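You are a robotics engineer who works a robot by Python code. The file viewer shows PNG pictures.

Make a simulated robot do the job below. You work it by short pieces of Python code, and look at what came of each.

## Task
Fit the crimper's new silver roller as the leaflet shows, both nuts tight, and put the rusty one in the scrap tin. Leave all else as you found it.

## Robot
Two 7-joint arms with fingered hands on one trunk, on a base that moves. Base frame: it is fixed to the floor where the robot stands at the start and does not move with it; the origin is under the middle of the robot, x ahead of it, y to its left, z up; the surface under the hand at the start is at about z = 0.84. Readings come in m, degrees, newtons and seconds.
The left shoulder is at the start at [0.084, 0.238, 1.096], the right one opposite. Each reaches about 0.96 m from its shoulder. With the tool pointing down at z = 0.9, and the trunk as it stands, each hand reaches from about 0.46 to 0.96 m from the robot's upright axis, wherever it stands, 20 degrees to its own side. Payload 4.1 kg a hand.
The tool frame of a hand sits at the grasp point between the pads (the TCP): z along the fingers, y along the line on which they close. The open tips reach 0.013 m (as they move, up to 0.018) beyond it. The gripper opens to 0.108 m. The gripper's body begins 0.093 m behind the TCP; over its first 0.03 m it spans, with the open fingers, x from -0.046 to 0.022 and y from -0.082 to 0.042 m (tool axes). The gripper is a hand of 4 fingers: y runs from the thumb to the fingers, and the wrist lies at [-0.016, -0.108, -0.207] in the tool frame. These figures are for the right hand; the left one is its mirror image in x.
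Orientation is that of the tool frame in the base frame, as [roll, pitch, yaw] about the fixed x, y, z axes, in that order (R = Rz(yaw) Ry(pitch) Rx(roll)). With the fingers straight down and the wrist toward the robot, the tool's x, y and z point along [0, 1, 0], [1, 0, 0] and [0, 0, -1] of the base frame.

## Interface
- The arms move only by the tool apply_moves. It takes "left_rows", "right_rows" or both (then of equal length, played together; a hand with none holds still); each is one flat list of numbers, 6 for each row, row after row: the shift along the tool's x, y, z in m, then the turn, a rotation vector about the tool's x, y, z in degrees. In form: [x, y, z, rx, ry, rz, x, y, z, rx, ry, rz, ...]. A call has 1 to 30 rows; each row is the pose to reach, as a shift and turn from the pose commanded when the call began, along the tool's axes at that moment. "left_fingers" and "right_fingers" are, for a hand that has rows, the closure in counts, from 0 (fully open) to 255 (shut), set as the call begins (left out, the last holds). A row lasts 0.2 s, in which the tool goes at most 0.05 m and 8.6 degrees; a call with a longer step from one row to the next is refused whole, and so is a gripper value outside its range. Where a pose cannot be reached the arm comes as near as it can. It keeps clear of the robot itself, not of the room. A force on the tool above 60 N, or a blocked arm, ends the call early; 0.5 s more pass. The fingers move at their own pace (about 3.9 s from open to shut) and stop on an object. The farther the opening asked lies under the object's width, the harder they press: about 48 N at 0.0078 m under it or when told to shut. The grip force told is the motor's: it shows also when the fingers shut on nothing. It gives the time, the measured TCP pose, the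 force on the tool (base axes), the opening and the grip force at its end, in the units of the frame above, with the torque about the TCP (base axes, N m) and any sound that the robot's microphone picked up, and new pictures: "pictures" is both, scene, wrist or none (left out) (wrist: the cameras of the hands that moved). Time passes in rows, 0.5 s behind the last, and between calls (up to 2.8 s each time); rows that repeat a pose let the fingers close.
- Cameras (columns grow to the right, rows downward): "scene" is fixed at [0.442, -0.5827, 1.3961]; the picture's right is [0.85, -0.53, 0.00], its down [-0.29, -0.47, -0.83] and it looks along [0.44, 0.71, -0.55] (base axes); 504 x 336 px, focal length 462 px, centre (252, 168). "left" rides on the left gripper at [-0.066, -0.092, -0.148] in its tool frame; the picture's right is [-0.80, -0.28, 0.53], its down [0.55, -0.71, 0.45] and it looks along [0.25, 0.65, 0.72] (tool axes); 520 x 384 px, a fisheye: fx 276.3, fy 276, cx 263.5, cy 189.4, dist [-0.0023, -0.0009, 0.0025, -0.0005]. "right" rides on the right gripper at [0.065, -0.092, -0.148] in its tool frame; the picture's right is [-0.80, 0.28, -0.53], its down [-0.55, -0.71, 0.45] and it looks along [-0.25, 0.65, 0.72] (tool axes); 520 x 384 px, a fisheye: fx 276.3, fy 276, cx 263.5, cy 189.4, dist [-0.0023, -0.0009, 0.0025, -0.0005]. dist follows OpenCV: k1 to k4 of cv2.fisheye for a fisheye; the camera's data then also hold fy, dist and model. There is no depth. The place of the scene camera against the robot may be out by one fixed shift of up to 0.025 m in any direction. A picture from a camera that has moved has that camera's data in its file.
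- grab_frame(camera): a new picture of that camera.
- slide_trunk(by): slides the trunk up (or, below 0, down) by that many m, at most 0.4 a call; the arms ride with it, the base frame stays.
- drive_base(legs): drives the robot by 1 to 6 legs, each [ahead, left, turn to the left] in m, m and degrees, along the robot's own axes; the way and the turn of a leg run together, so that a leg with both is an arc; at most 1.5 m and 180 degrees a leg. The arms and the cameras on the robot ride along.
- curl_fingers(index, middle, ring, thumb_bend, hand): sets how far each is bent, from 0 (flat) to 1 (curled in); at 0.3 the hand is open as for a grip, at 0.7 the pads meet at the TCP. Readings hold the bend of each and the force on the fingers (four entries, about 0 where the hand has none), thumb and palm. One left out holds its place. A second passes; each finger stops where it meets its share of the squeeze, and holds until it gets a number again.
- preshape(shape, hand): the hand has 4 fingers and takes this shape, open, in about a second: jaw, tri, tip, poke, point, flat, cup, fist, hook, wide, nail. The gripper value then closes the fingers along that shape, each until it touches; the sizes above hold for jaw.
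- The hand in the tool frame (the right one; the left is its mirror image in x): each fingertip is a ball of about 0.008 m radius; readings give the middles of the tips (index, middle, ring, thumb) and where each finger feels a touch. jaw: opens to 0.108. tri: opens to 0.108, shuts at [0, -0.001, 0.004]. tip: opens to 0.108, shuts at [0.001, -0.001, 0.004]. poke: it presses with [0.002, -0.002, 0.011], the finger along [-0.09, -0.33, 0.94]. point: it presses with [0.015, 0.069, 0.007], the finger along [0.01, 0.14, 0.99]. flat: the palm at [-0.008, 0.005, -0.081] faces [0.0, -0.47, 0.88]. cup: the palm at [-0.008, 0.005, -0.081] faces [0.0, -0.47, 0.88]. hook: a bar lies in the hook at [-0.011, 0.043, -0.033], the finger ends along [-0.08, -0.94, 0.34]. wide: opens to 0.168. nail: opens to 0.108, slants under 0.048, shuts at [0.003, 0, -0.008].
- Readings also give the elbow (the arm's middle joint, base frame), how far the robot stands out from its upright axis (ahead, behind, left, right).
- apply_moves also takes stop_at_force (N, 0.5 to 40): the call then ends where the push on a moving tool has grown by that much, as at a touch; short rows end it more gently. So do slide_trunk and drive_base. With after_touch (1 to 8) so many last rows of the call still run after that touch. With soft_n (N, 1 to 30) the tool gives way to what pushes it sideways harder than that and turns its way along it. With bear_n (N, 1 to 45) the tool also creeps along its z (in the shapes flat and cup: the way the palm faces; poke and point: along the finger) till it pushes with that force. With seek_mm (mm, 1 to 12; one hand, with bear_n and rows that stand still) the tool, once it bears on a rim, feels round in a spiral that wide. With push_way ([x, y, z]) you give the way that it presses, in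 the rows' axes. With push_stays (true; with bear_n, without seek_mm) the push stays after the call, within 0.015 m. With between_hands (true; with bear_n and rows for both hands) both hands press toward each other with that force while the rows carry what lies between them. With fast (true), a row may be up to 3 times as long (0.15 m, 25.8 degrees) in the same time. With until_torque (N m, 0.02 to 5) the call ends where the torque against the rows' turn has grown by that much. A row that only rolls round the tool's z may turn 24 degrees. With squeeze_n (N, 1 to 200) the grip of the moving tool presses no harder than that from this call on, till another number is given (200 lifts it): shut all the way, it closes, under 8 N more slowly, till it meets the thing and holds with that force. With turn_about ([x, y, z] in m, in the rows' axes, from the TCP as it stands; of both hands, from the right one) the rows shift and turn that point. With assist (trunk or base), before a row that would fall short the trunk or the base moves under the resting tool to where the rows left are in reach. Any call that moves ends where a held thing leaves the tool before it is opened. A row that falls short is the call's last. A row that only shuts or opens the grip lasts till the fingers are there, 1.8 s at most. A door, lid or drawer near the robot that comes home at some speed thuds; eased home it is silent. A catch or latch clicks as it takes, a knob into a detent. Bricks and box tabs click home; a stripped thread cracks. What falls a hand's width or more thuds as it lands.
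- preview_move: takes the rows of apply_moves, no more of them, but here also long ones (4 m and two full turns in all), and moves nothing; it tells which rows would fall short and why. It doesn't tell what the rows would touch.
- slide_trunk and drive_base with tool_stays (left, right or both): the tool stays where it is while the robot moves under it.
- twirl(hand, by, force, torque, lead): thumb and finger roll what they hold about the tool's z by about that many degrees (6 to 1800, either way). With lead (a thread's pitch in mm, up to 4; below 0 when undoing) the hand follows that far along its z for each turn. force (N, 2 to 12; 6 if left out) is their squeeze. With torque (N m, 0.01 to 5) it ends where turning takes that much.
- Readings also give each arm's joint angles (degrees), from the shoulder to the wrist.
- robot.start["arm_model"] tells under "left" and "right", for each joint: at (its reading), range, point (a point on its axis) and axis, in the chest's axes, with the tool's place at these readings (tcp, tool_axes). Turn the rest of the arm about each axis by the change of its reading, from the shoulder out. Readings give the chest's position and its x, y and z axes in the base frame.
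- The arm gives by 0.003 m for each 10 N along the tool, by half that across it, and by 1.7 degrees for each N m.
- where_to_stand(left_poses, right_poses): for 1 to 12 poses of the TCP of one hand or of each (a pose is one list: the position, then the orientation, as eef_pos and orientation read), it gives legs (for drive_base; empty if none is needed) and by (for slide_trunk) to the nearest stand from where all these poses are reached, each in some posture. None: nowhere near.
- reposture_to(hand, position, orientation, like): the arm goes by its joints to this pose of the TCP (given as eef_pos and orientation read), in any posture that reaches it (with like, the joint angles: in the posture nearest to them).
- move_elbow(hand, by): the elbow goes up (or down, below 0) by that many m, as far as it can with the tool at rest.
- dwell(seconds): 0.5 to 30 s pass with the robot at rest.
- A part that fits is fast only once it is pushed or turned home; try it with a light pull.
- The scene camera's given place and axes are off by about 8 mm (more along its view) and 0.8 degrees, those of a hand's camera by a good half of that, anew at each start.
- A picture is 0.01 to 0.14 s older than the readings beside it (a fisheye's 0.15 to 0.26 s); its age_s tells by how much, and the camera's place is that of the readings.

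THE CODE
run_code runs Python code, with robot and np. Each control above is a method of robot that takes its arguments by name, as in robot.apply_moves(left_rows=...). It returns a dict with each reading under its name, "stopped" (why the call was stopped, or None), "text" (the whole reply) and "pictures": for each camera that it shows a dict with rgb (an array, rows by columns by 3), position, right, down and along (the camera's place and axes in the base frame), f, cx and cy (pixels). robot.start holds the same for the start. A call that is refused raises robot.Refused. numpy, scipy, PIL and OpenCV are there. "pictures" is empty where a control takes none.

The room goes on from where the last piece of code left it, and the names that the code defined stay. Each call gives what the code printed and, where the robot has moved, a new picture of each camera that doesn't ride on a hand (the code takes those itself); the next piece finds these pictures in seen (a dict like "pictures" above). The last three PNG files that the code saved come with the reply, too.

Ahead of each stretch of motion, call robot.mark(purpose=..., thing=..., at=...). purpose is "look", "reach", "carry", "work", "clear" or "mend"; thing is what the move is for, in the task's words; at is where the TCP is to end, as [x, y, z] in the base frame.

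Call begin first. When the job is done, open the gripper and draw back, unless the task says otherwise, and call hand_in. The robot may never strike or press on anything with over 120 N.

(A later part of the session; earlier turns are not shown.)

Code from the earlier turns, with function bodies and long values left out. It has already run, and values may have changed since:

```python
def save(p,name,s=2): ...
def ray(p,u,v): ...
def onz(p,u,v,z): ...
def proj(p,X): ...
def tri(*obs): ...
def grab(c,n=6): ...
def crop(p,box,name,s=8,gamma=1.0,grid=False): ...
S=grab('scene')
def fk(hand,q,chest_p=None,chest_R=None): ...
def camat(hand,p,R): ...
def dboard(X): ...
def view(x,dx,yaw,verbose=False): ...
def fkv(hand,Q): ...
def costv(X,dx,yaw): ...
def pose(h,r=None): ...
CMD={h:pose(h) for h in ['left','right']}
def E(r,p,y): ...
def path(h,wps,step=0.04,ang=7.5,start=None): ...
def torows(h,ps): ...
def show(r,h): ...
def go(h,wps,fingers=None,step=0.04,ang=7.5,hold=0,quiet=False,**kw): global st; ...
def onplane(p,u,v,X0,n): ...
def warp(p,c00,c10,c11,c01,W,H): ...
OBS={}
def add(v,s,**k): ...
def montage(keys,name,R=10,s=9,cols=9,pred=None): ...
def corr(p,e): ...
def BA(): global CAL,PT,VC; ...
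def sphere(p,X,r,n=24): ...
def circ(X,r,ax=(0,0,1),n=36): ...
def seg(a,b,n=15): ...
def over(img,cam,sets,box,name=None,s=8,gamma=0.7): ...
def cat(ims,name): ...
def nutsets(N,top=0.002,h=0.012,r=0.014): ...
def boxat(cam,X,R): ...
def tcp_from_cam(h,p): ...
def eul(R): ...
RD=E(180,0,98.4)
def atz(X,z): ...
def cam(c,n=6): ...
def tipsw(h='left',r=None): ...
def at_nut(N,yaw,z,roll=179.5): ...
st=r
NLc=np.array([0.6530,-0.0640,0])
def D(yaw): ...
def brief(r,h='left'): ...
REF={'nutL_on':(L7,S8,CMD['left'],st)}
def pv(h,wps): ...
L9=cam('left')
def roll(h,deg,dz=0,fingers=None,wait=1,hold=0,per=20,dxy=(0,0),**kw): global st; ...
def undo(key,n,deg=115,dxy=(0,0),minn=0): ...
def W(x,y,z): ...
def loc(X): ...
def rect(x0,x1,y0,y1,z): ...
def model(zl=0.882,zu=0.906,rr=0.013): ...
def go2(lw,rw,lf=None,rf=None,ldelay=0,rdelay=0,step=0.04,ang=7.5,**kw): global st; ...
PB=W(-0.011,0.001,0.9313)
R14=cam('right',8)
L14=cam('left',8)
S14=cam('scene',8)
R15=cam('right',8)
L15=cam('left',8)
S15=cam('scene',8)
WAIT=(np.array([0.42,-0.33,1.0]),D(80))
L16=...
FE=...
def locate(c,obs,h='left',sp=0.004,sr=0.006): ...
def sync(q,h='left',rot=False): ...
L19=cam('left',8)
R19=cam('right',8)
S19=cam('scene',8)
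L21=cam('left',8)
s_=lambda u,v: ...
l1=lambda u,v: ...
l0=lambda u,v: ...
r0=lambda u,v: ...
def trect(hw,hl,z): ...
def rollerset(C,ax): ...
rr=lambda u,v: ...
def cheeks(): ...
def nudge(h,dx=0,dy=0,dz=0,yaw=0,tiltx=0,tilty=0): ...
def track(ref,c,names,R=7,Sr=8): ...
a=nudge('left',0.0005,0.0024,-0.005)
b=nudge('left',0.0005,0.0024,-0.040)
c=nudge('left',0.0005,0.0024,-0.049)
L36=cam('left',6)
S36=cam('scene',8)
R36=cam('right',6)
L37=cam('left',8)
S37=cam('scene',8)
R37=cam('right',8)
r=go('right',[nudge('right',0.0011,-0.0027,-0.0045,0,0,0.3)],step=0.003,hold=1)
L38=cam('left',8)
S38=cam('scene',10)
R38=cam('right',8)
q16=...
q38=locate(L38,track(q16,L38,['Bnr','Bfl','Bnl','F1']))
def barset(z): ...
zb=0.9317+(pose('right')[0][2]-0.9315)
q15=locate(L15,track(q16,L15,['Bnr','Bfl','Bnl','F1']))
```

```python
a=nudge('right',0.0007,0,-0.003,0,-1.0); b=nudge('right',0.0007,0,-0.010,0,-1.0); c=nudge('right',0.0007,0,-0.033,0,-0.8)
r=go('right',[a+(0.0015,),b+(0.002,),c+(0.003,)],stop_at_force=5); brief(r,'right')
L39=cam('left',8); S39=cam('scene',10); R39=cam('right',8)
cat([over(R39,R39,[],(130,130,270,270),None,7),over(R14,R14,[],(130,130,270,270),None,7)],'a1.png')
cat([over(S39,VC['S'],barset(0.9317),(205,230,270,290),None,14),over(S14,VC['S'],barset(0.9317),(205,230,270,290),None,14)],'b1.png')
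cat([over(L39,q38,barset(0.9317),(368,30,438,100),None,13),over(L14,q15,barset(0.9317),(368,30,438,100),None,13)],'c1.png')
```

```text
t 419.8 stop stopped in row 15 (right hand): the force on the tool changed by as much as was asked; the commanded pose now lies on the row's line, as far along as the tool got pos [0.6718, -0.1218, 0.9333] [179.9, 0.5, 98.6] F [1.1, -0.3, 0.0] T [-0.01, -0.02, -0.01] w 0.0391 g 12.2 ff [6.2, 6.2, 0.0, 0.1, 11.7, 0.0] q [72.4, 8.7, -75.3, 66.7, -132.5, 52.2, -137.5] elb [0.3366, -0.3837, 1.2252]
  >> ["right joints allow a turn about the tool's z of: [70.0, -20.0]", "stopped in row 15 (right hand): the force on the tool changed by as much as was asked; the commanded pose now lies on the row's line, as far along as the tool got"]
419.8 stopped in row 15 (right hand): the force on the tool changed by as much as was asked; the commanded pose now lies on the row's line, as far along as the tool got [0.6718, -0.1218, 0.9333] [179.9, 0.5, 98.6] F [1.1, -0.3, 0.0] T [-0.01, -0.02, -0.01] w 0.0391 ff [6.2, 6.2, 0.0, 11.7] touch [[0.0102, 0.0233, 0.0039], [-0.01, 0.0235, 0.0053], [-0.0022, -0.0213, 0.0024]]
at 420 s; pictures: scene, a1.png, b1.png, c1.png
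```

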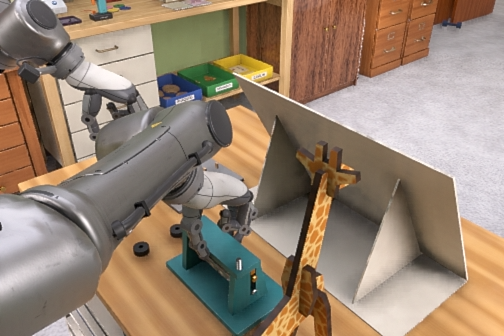

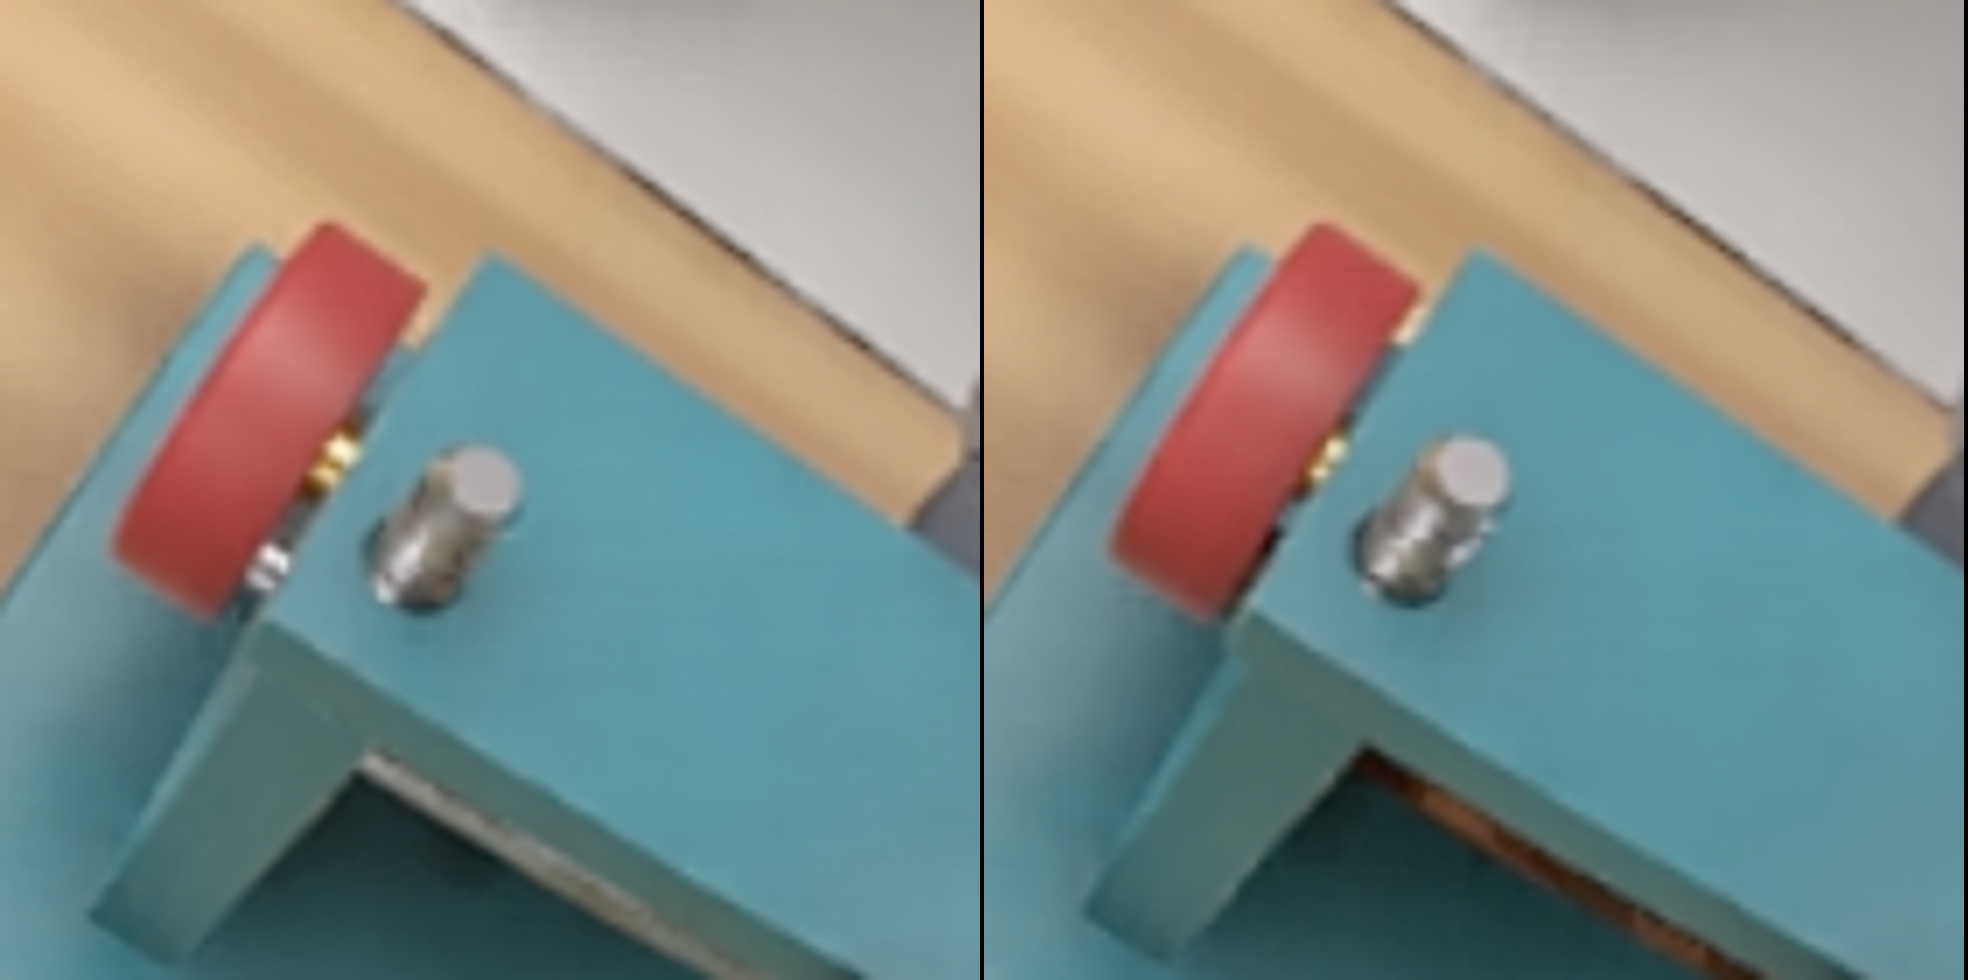

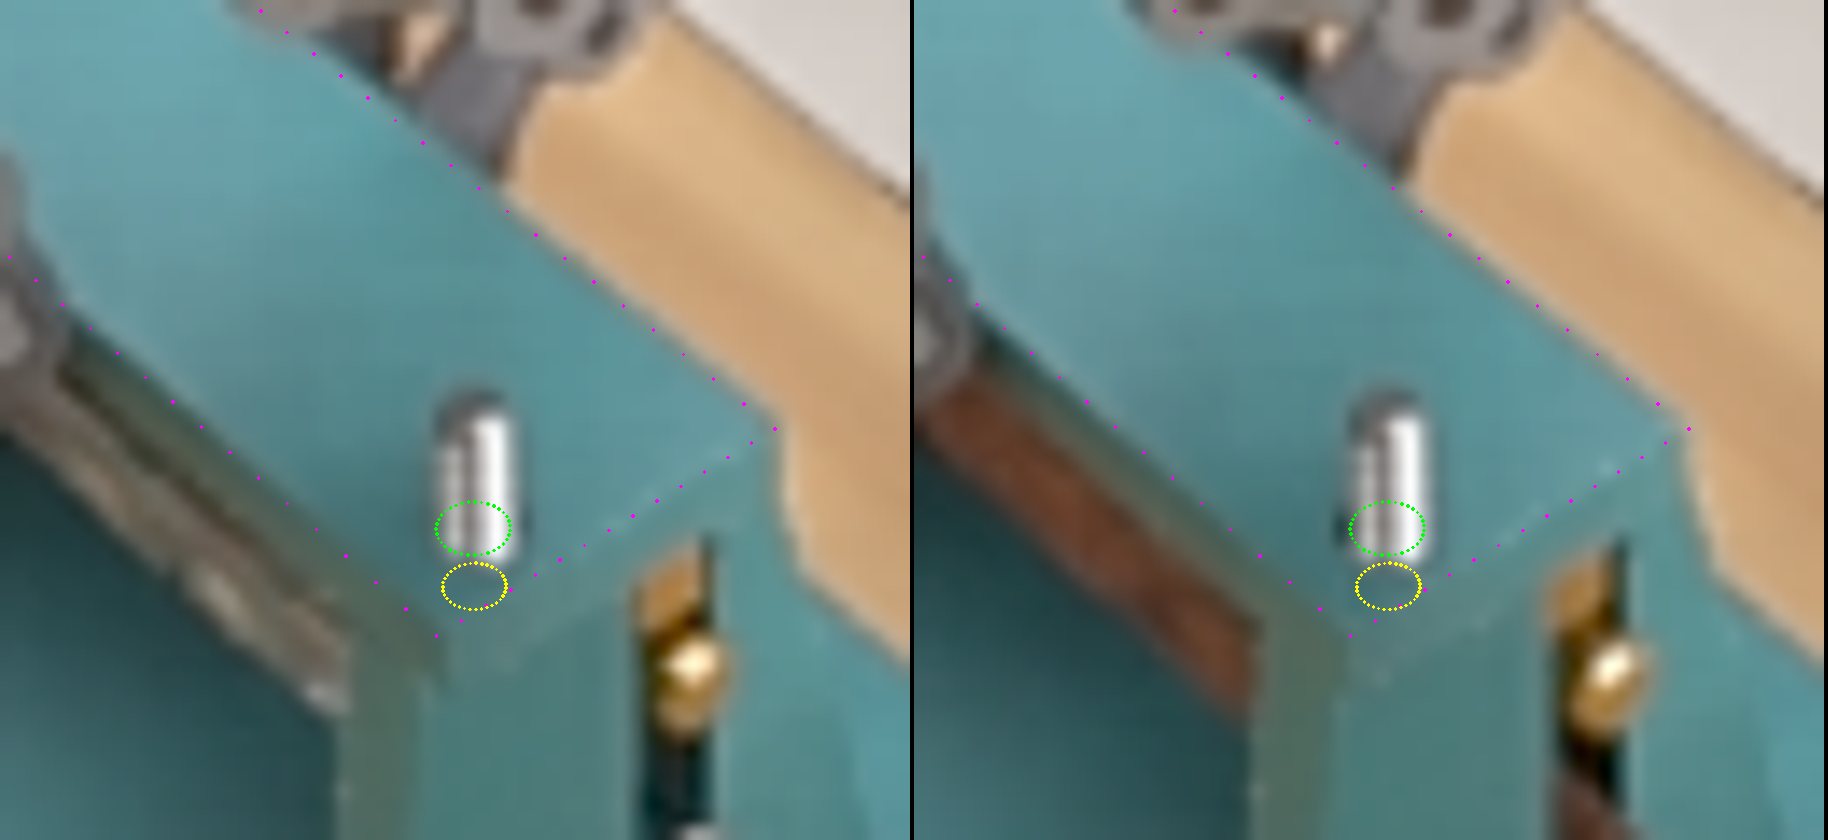

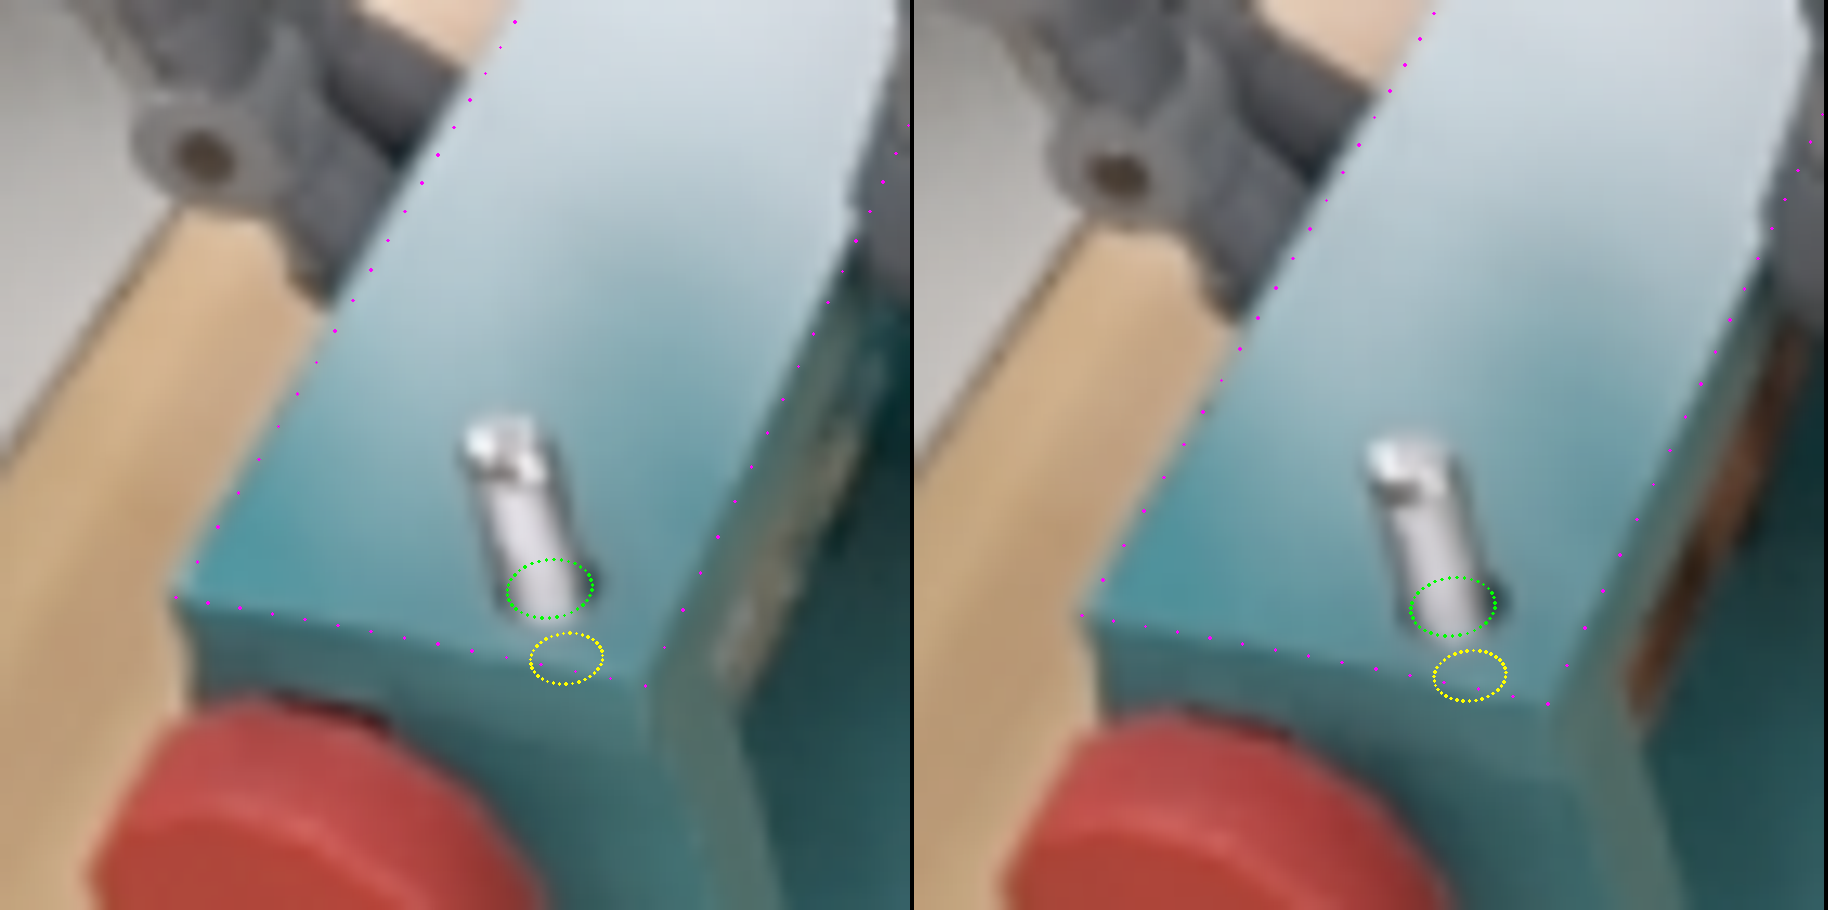

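```python
CMD['right']=(np.array([0.6714,-0.1216,0.9328]),E(179.9,0.5,98.6))
robot.mark(purpose='clear',thing='top bar of the crimper',at=list(WAIT[0]))
r=go('right',[nudge('right',0,0,-0.0008)],fingers=115,hold=3,quiet=True); brief(r,'right')
robot.mark(purpose='reach',thing='left nut',at=[0.666,0.03,0.855])
r=robot.preshape(shape='tip',hand='left')
CMD['left']=(np.array([0.6212,0.1513,0.9887]),E(179.95,-0.07,70.05))
PN1=np.array([0.6655,0.0305,0])
r=go2([([0.65,0.07,0.95],D(112)),(atz(PN1,0.90),D(125),0.03),(atz(PN1,0.878),D(125),0.011),(atz(PN1,0.878),D(125))],[(PB+[0,0,0.04],RD,0.02),([0.56,-0.17,1.03],D(94)),WAIT],ldelay=4,lf=150,rf=115)
L40=cam('left',8); S40=cam('scene',10); R40=cam('right',8); print(tcp_from_cam('left',L40['raw'])[0],st['left_fingertips'])
def nutat(N): return [circ(N,0.0135),circ(N-[0,0,0.012],0.0135),circ(N,0.0035)]
cat([over(L40,L40,nutat(atz(PN1,0.8555)),(210,180,340,310),None,6),over(S40,VC['S'],barset(0.9317),(170,200,280,310),None,8)],'a1.png')
```

```text
421.8 None [0.672, -0.1211, 0.9326] [179.9, 0.5, 98.6] F [-0.22, 0.32, -0.19] T [0.02, 0.04, 0.0] w 0.0594 ff [0.1, 0.0, 0.1, 0.0] touch []
t 426.3 stop None pos [0.6662, 0.03, 0.879] [-179.8, -0.1, 125.0] F [0.6, 0.0, 0.6] T [0.0, -0.03, -0.01] w 0.0439 g 0.1 ff [0.0, 0.0, 0.1, 0.0, 0.1, 0.1] q [47.7, 60.3, -87.6, 119.1, 32.1, -95.7, 146.0] elb [0.5717, 0.2996, 1.2221]
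  >> ["left joints allow a turn about the tool's z of: [360.0, -40.0]", "right joints allow a turn about the tool's z of: [310.0, -40.0]"]
t 426.3 stop None pos [0.4193, -0.3304, 1.0012] [-179.9, 0.1, 80.0] F [0.1, 0.4, -0.2] T [0.0, -0.01, 0.0] w 0.0594 g 0.0 ff [0.1, 0.1, 0.0, 0.1, 0.0, 0.1] q [64.1, 54.5, -73.1, 126.4, -139.7, 70.9, -108.4] elb [0.1333, -0.6021, 1.2816]
  >> ["left joints allow a turn about the tool's z of: [360.0, -40.0]", "right joints allow a turn about the tool's z of: [310.0, -40.0]"]
[0.664  0.0297 0.8795] [[-0.0001, 0.0306, 0.0034], [0.0089, -0.004, -0.0503], [0.027, -0.0074, -0.0604], [0.0035, -0.0303, 0.0028]]
at 426 s; pictures: scene, a1.png
```

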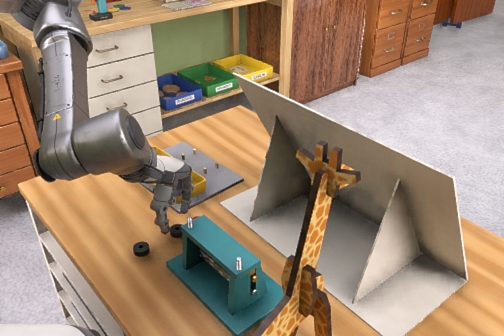

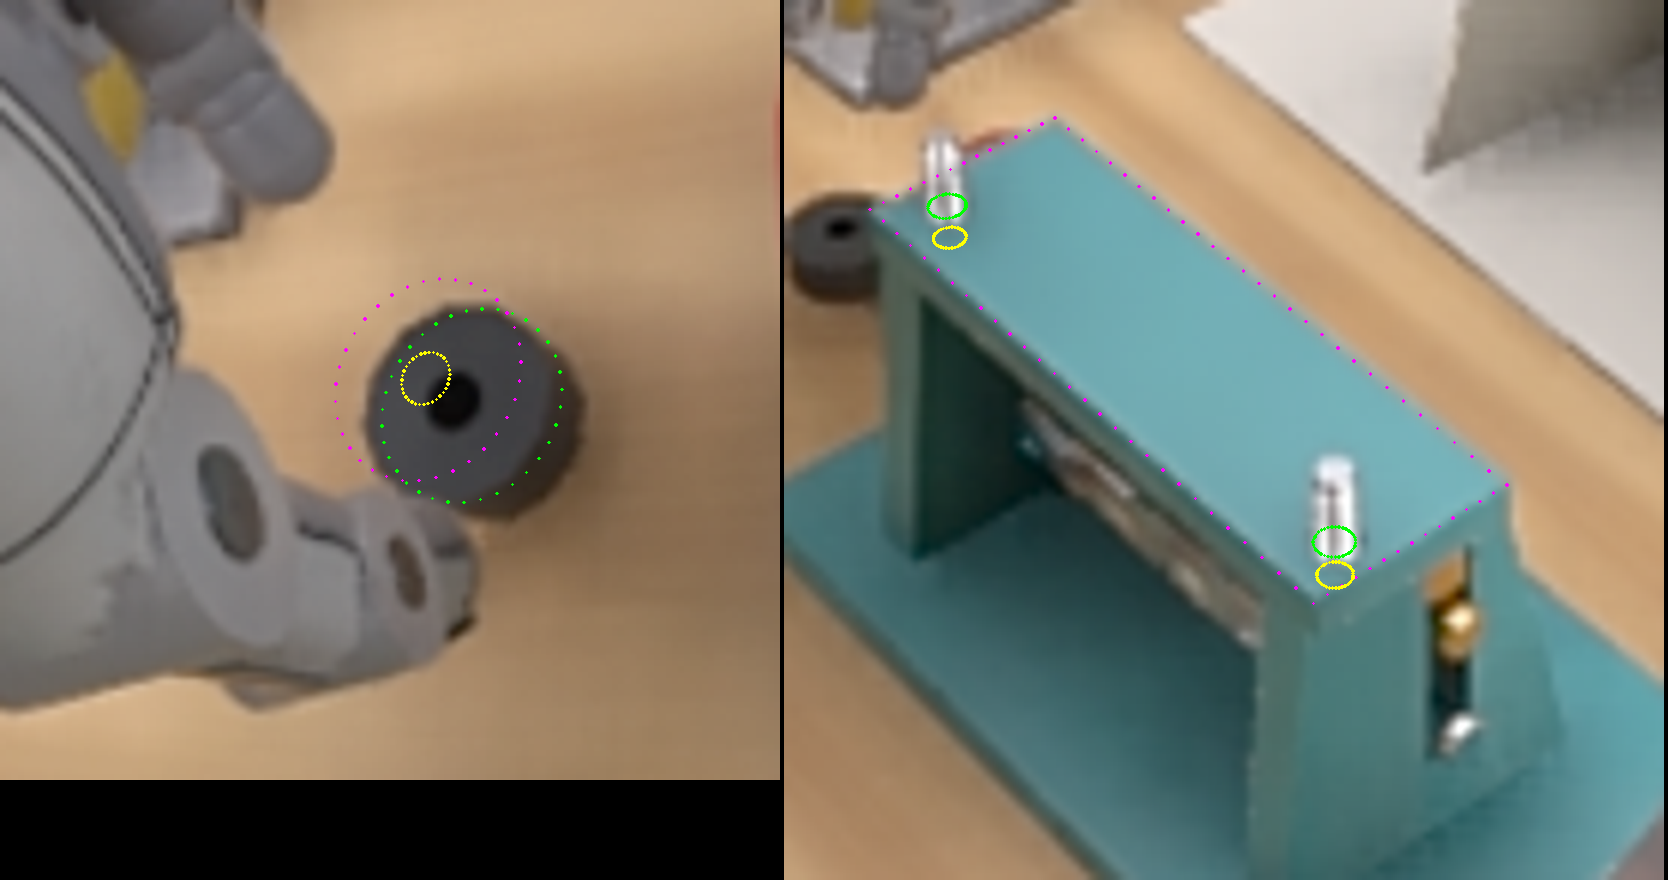

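```python
q9=locate(corr(L9['raw'],CAL['L']),[(n,OBS['L9',n]) for n in ['NL','Bnl','Snl','F1','Mfr']])
q40=locate(L40,track(q9,L40,['NL','Bnl','Snl','F1','Mfr']))
X,e=tri((q9,210+329/6,180+320/6),(VC['L12'],521/2,304/2),(q16,300+353/5,857/5),(L21,826/2,175/2),(q40,210+453/6,180+401/6)); print(X,e)
N1=X
print(onz(q9,210+329/6,180+320/6,X[2]),onz(q40,210+453/6,180+401/6,X[2]))
X,e=tri((q16,300+627/5,970/5),(L21,971/2,305/2),(VC['L12'],534/2,464/2)); print(X,e); N2=X
```

```text
res px [ 0.  -0.   0.   0.   0.1  0.2 -0.1 -0.   0.1 -0.1] tcp [0.6649 0.0305 0.8527] local [0.0052 0.152  0.8527] [179.74   0.23 124.94]
res px [-0.   0.2  0.1 -0.   0.1 -0.4 -0.2 -0.4  0.1  0.5] tcp [0.6641 0.0296 0.8826] local [0.0042 0.1512 0.8826] [179.64   0.26 124.88]
[0.6653 0.0291 0.8542] [0.0005441850764839032, 0.0005361635763115946, 0.00034716369266714944, 0.0009676322452973795, 0.0011232630750957367]
[0.6658 0.0295 0.8542] [0.6643 0.0283 0.8542]
[0.5922 0.0179 0.8542] [0.00043125419747091045, 0.0010429316262002093, 0.000738659597982618]
at 426 s; pictures: none, as the robot has not moved
```

```python
PN1=np.array([0.6656,0.0299,0])
r=go('left',[(atz(PN1,0.859),D(125),0.007),(atz(PN1,0.854),D(125),0.0025)],fingers=165,hold=1); print(r.get('left_touch'))
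r=roll('left',0,fingers=255,wait=1,hold=2,squeeze_n=10); brief(r)
L41=cam('left',6)
tt=r.get('left_touch')
if tt and tt[0] and tt[3] and tt[0][2]<0.008 and r['left_grip_width']>0.018:
    robot.mark(purpose='carry',thing='left nut',at=list(atz(NLc,0.951)))
    wps=[(atz(PN1,0.88),D(125),0.013),([0.664,0.022,0.955],D(125)),([0.655,-0.045,0.98],D(125)),([0.6535,-0.0637,0.974],D(125),0.012),([0.6535,-0.0637,0.967],D(125),0.004)]
    if pv('left',wps): r=go('left',wps,step=0.03,hold=1); brief(r)
L42=cam('left',8); S42=cam('scene',10); R42=cam('right',8); print(tcp_from_cam('left',L42['raw'])[0])
Lr=corr(REF['nutL_up'][0]['raw'],CAL['L']); Lo=corr(REF['nutL_on'][0]['raw'],CAL['L'])
cat([over(x,x,[FE[k] for k in FE],(230,190,330,310),None,6,0.55) for x in (L42,Lr,Lo)],'a1.png')
cat([crop(S42,(165,190,215,240),None,14,0.7),crop(R42,(75,0,125,40),None,14,0.7)],'b1.png'); save(L42,'c1.png',3)
```

```text
t 427.6 stop None pos [0.6643, 0.0297, 0.8573] [-179.7, -0.2, 124.9] F [-0.4, 0.4, 0.9] T [0.04, 0.02, -0.04] w 0.0373 g 0.1 ff [0.0, 0.0, 0.0, 0.0, 0.0, 0.0] q [46.0, 58.4, -88.2, 116.0, 30.0, -94.0, 146.1] elb [0.5657, 0.293, 1.206]
  >> ["left joints allow a turn about the tool's z of: [360.0, -40.0]"]
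None
429.7 None [0.6643, 0.0296, 0.8573] [-179.7, -0.2, 124.9] F [0.02, 0.05, 0.03] T [-0.02, 0.01, 0.0] w 0.0214 ff [9.4, 0.0, 0.0, 9.4] touch [[-0.0005, 0.012, 0.0038], [0.0014, -0.0152, 0.0029]]
t 433.6 stop None pos [0.6536, -0.0638, 0.9671] [-179.7, -0.2, 124.9] F [-0.4, -0.5, -0.3] T [0.03, -0.02, 0.01] w 0.0213 g 9.7 ff [9.2, 0.0, 0.0, 0.0, 9.2, 0.1] q [58.2, 52.6, -81.7, 122.1, 45.2, -108.8, 147.6] elb [0.6006, 0.2237, 1.2447]
  >> ["left joints allow a turn about the tool's z of: [140.0, -20.0]"]
433.6 None [0.6536, -0.0638, 0.9671] [-179.7, -0.2, 124.9] F [-0.4, -0.5, -0.3] T [0.03, -0.02, 0.01] w 0.0213 ff [9.2, 0.0, 0.0, 9.2] touch [[0.0, 0.0117, 0.0037], [0.0011, -0.0148, 0.0031]]
[ 0.6527 -0.0638  0.9682]
at 434 s; pictures: scene, a1.png, b1.png, c1.png
```

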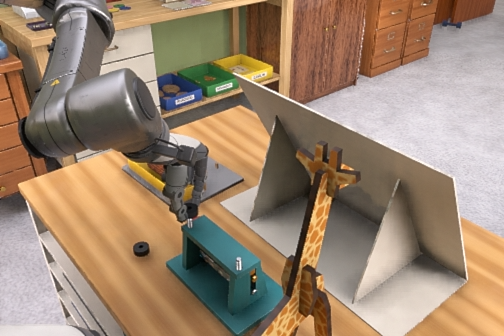

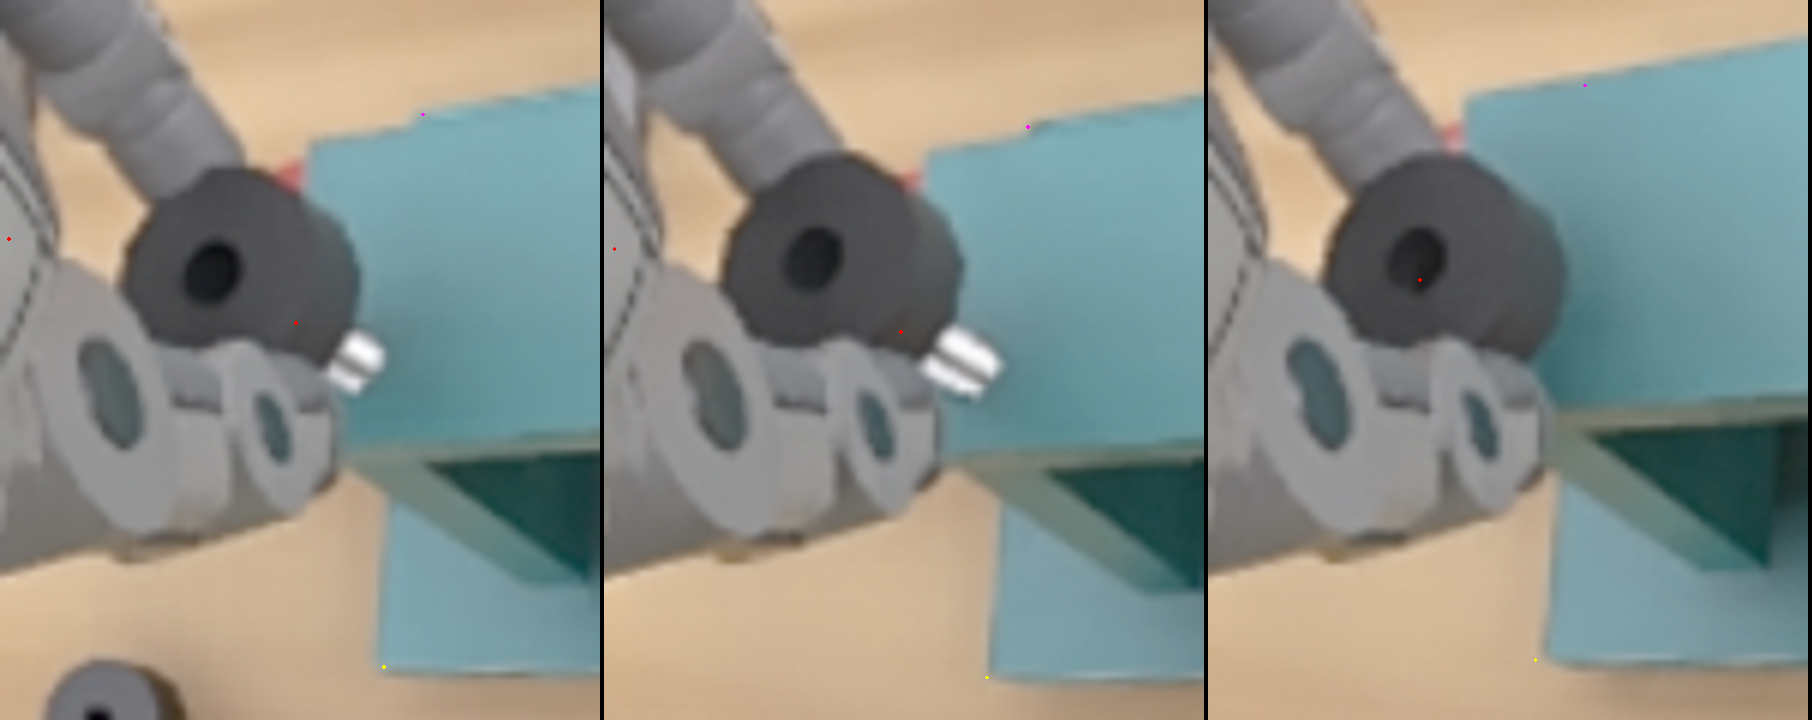

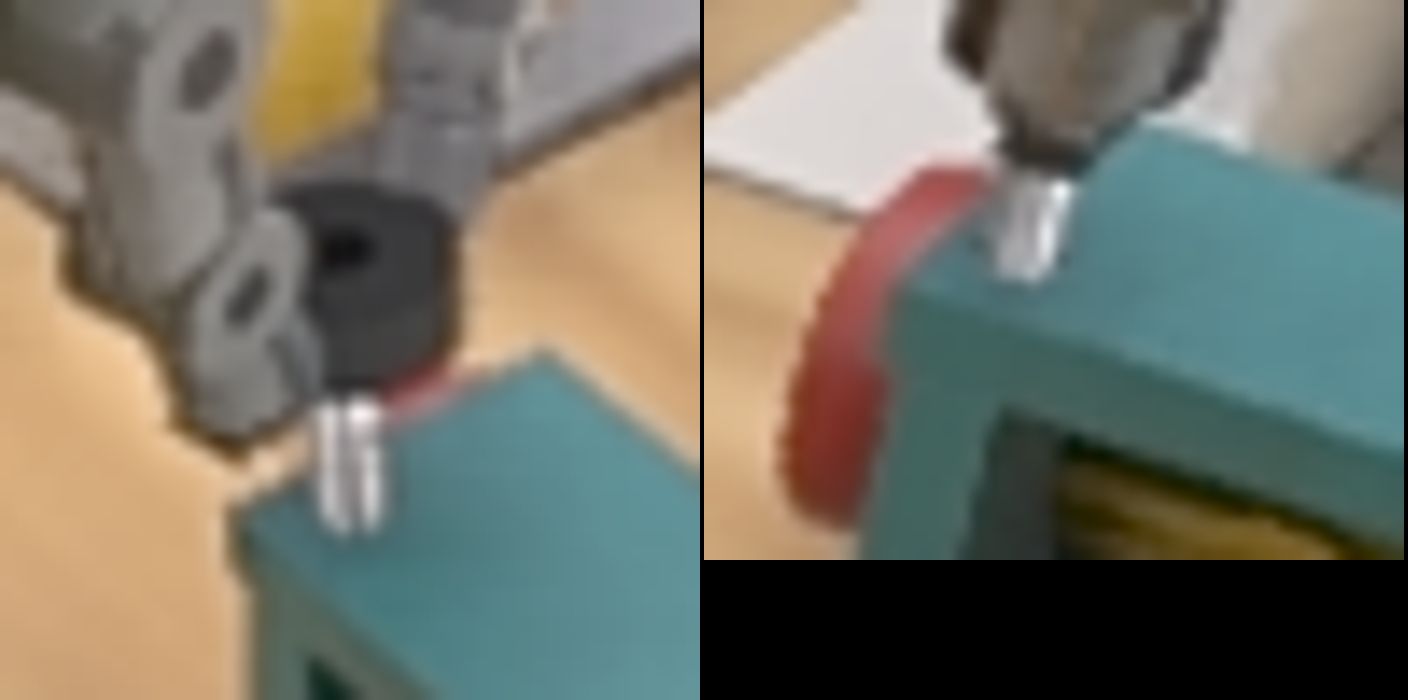

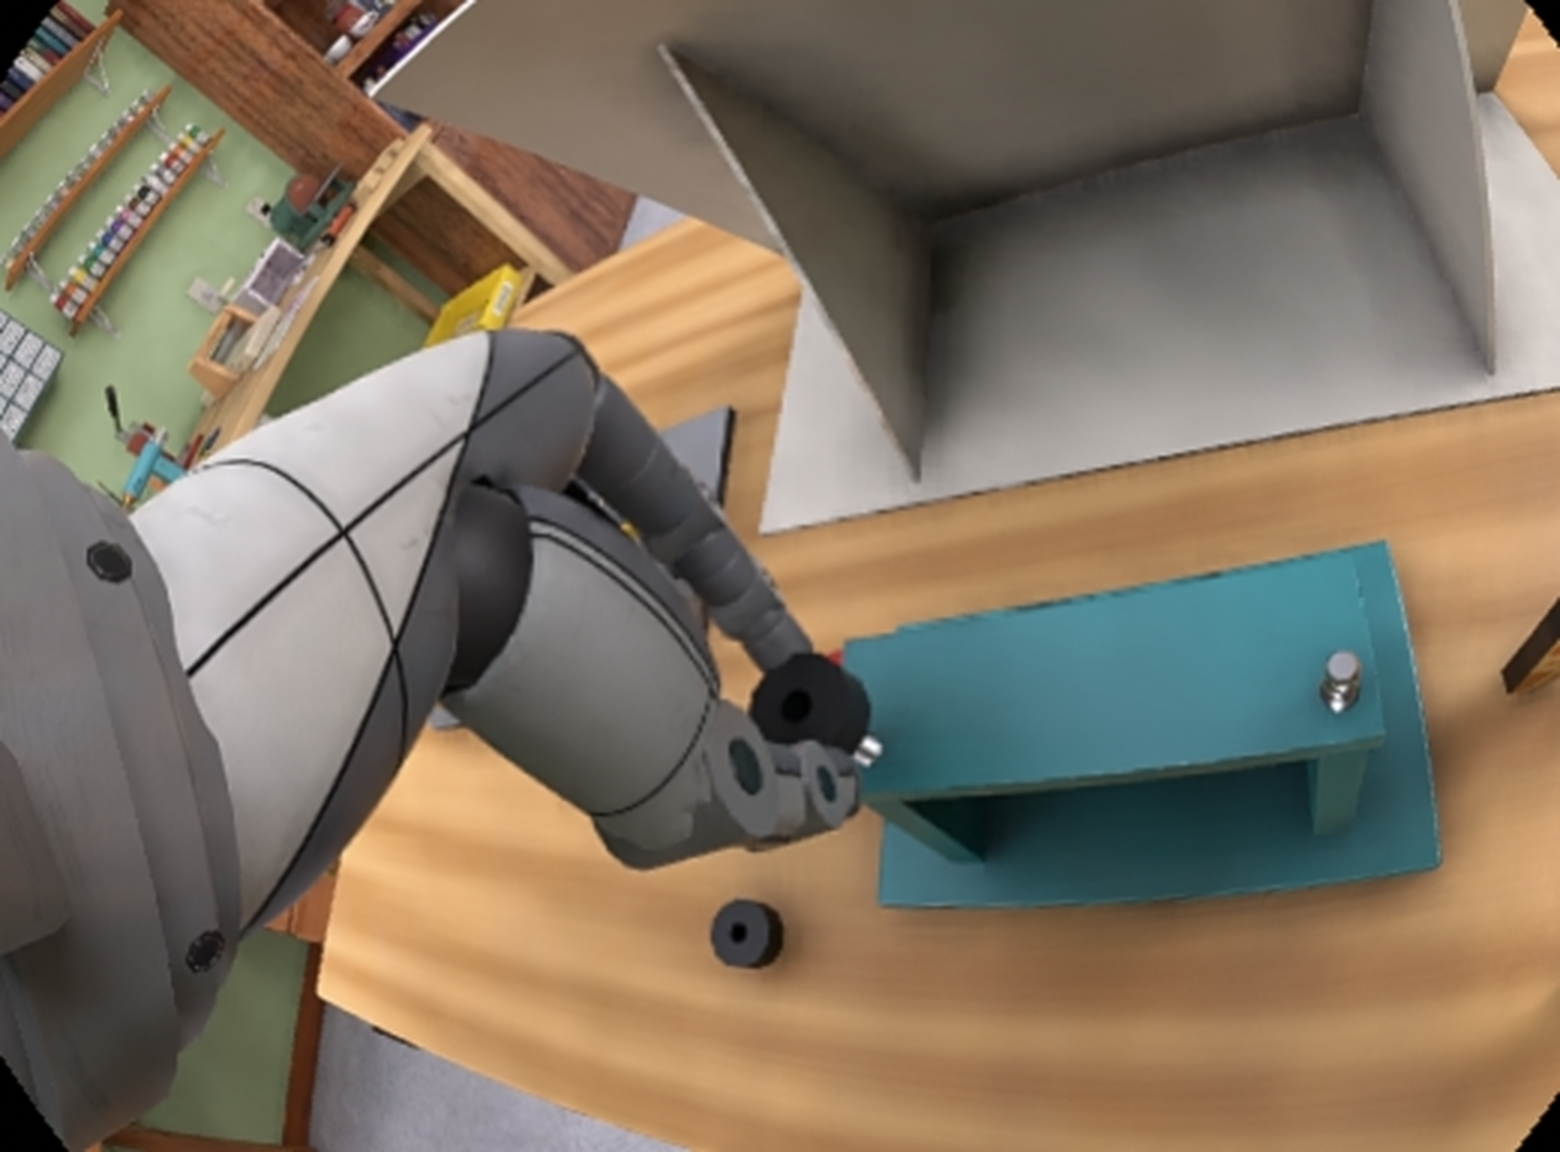

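```python
q41=locate(L41,track(q9,L41,['NL','Bnl','Snl','F1','Mfr']))
FE['NLb']=W(-0.021,0.06,0.9317); FE['NRb']=W(-0.021,-0.06,0.9317); FE['Tfl']=W(0.0115,0.0685,0.9317)
q42=locate(L42,[('Bnl',(230+378/6,190+668/6)),('Tfl',(230+309/6,190+143/6)),('NR',(1343/3,666/3)),('Bfr',(1386/3,540/3)),('Bnr',(1440/3,863/3)),('Snl',(760/3,532/3)),('F1',(919/3,483/3)),('F2',(1493/3,374/3))])
hole=(230+213/6,190+273/6)
Xg=onz(q41,*hole,0.8542); p,R=q41['tcp']; nt=R.T@(Xg-p); print('nut at grasp',Xg,'in tool',nt)
p,R=q42['tcp']; Xn=p+R@nt; print('nut now',loc(Xn),'stud',loc(FE['NL']))
print('tri',loc(tri((q42,*hole),(VC['S'],165+343/14,190+249/14))[0]),proj(VC['S'],FE['NL'])*14-np.array([165,190])*14)
cat([over(L41,q41,nutat(Xg),(230,190,330,310),None,7,0.55),over(L42,q42,nutat(atz(FE['NL'],Xn[2]))+[circ(FE['NLb'],0.0032)],(230,190,330,310),None,7,0.55)],'a1.png')
```

```text
res px [-0.  -0.   0.   0.1  0.2  0.  -0.2 -0.1  0.1  0. ] tcp [0.6635 0.0284 0.8551] local [0.0035 0.1501 0.8551] [-179.77   -0.01  124.94]
res px [-0.1  0.   0.5 -0.4 -0.  -0.   0.3  0.5 -0.2  0.8  0.1  0.5 -0.  -0.6
 -0.7 -0.8] tcp [ 0.6529 -0.0644  0.9669] local [-0.0206  0.0599  0.9669] [-179.96   -0.09  124.82]
nut at grasp [0.6635 0.0282 0.8542] in tool [-0.0002 -0.0001  0.0009]
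nut now [-0.0206  0.0596  0.966 ] stud [-0.021   0.06    0.9482]
tri [-0.0213  0.0579  0.9684] [344.6139 384.8272]
at 434 s; pictures: a1.png
```

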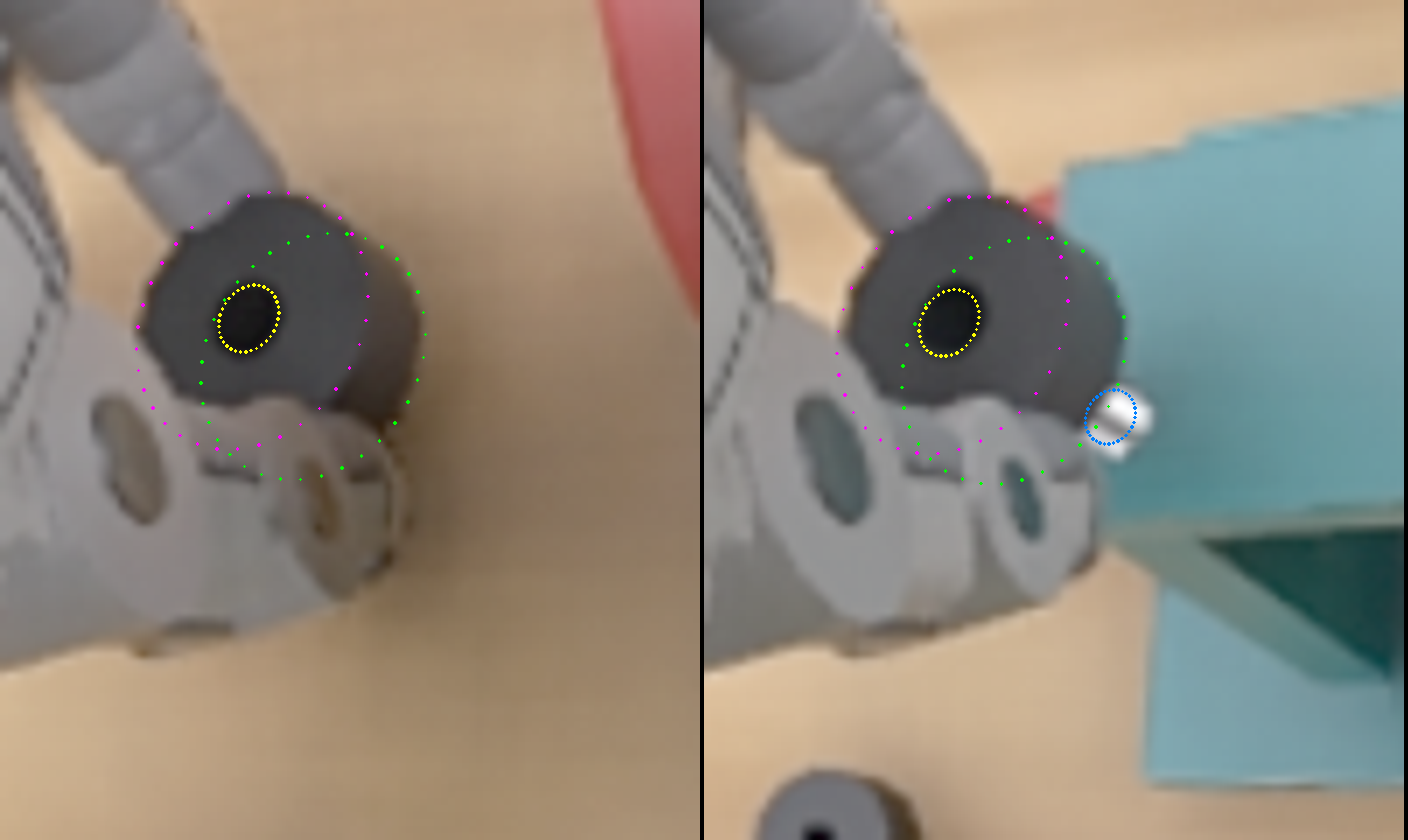

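```python
CMD['left']=(np.array([0.6531,-0.0641,0.9672]),E(-179.8,-0.15,124.9))
P=np.array([0.6528,-0.0637,0])
r=go('left',[(atz(P,0.965),D(125),0.002),(atz(P,0.950),D(125),0.002)],stop_at_force=2.5); brief(r)
L43=cam('left',8); S43=cam('scene',10)
cat([over(x,x,[],(230,190,330,310),None,6,0.55) for x in (L43,Lo)],'a1.png')
cat([crop(x,(165,190,215,240),None,12,0.7) for x in (S43,REF['nutL_on'][1],S)],'b1.png')
```

```text
t 436.4 stop stopped in row 10 (left hand): the force on the tool changed by as much as was asked; the commanded pose now lies on the row's line, as far along as the tool got pos [0.6525, -0.0644, 0.9517] [179.7, 0.0, 124.9] F [0.2, -0.2, 0.7] T [-0.04, 0.02, 0.0] w 0.0212 g 9.9 ff [9.4, 0.0, 0.1, 0.1, 9.3, 0.0] q [57.0, 51.6, -82.8, 120.8, 42.9, -108.2, 147.9] elb [0.6014, 0.2241, 1.2325]
  >> ["left joints allow a turn about the tool's z of: [360.0, -30.0]", "stopped in row 10 (left hand): the force on the tool changed by as much as was asked; the commanded pose now lies on the row's line, as far along as the tool got"]
436.4 stopped in row 10 (left hand): the force on the tool changed by as much as was asked; the commanded pose now lies on the row's line, as far along as the tool got [0.6525, -0.0644, 0.9517] [179.7, 0.0, 124.9] F [0.2, -0.2, 0.7] T [-0.04, 0.02, 0.0] w 0.0212 ff [9.4, 0.0, 0.1, 9.3] touch [[0.0011, 0.0125, 0.0032], [0.001, -0.0147, 0.0033]]
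at 436 s; pictures: scene, a1.png, b1.png
```

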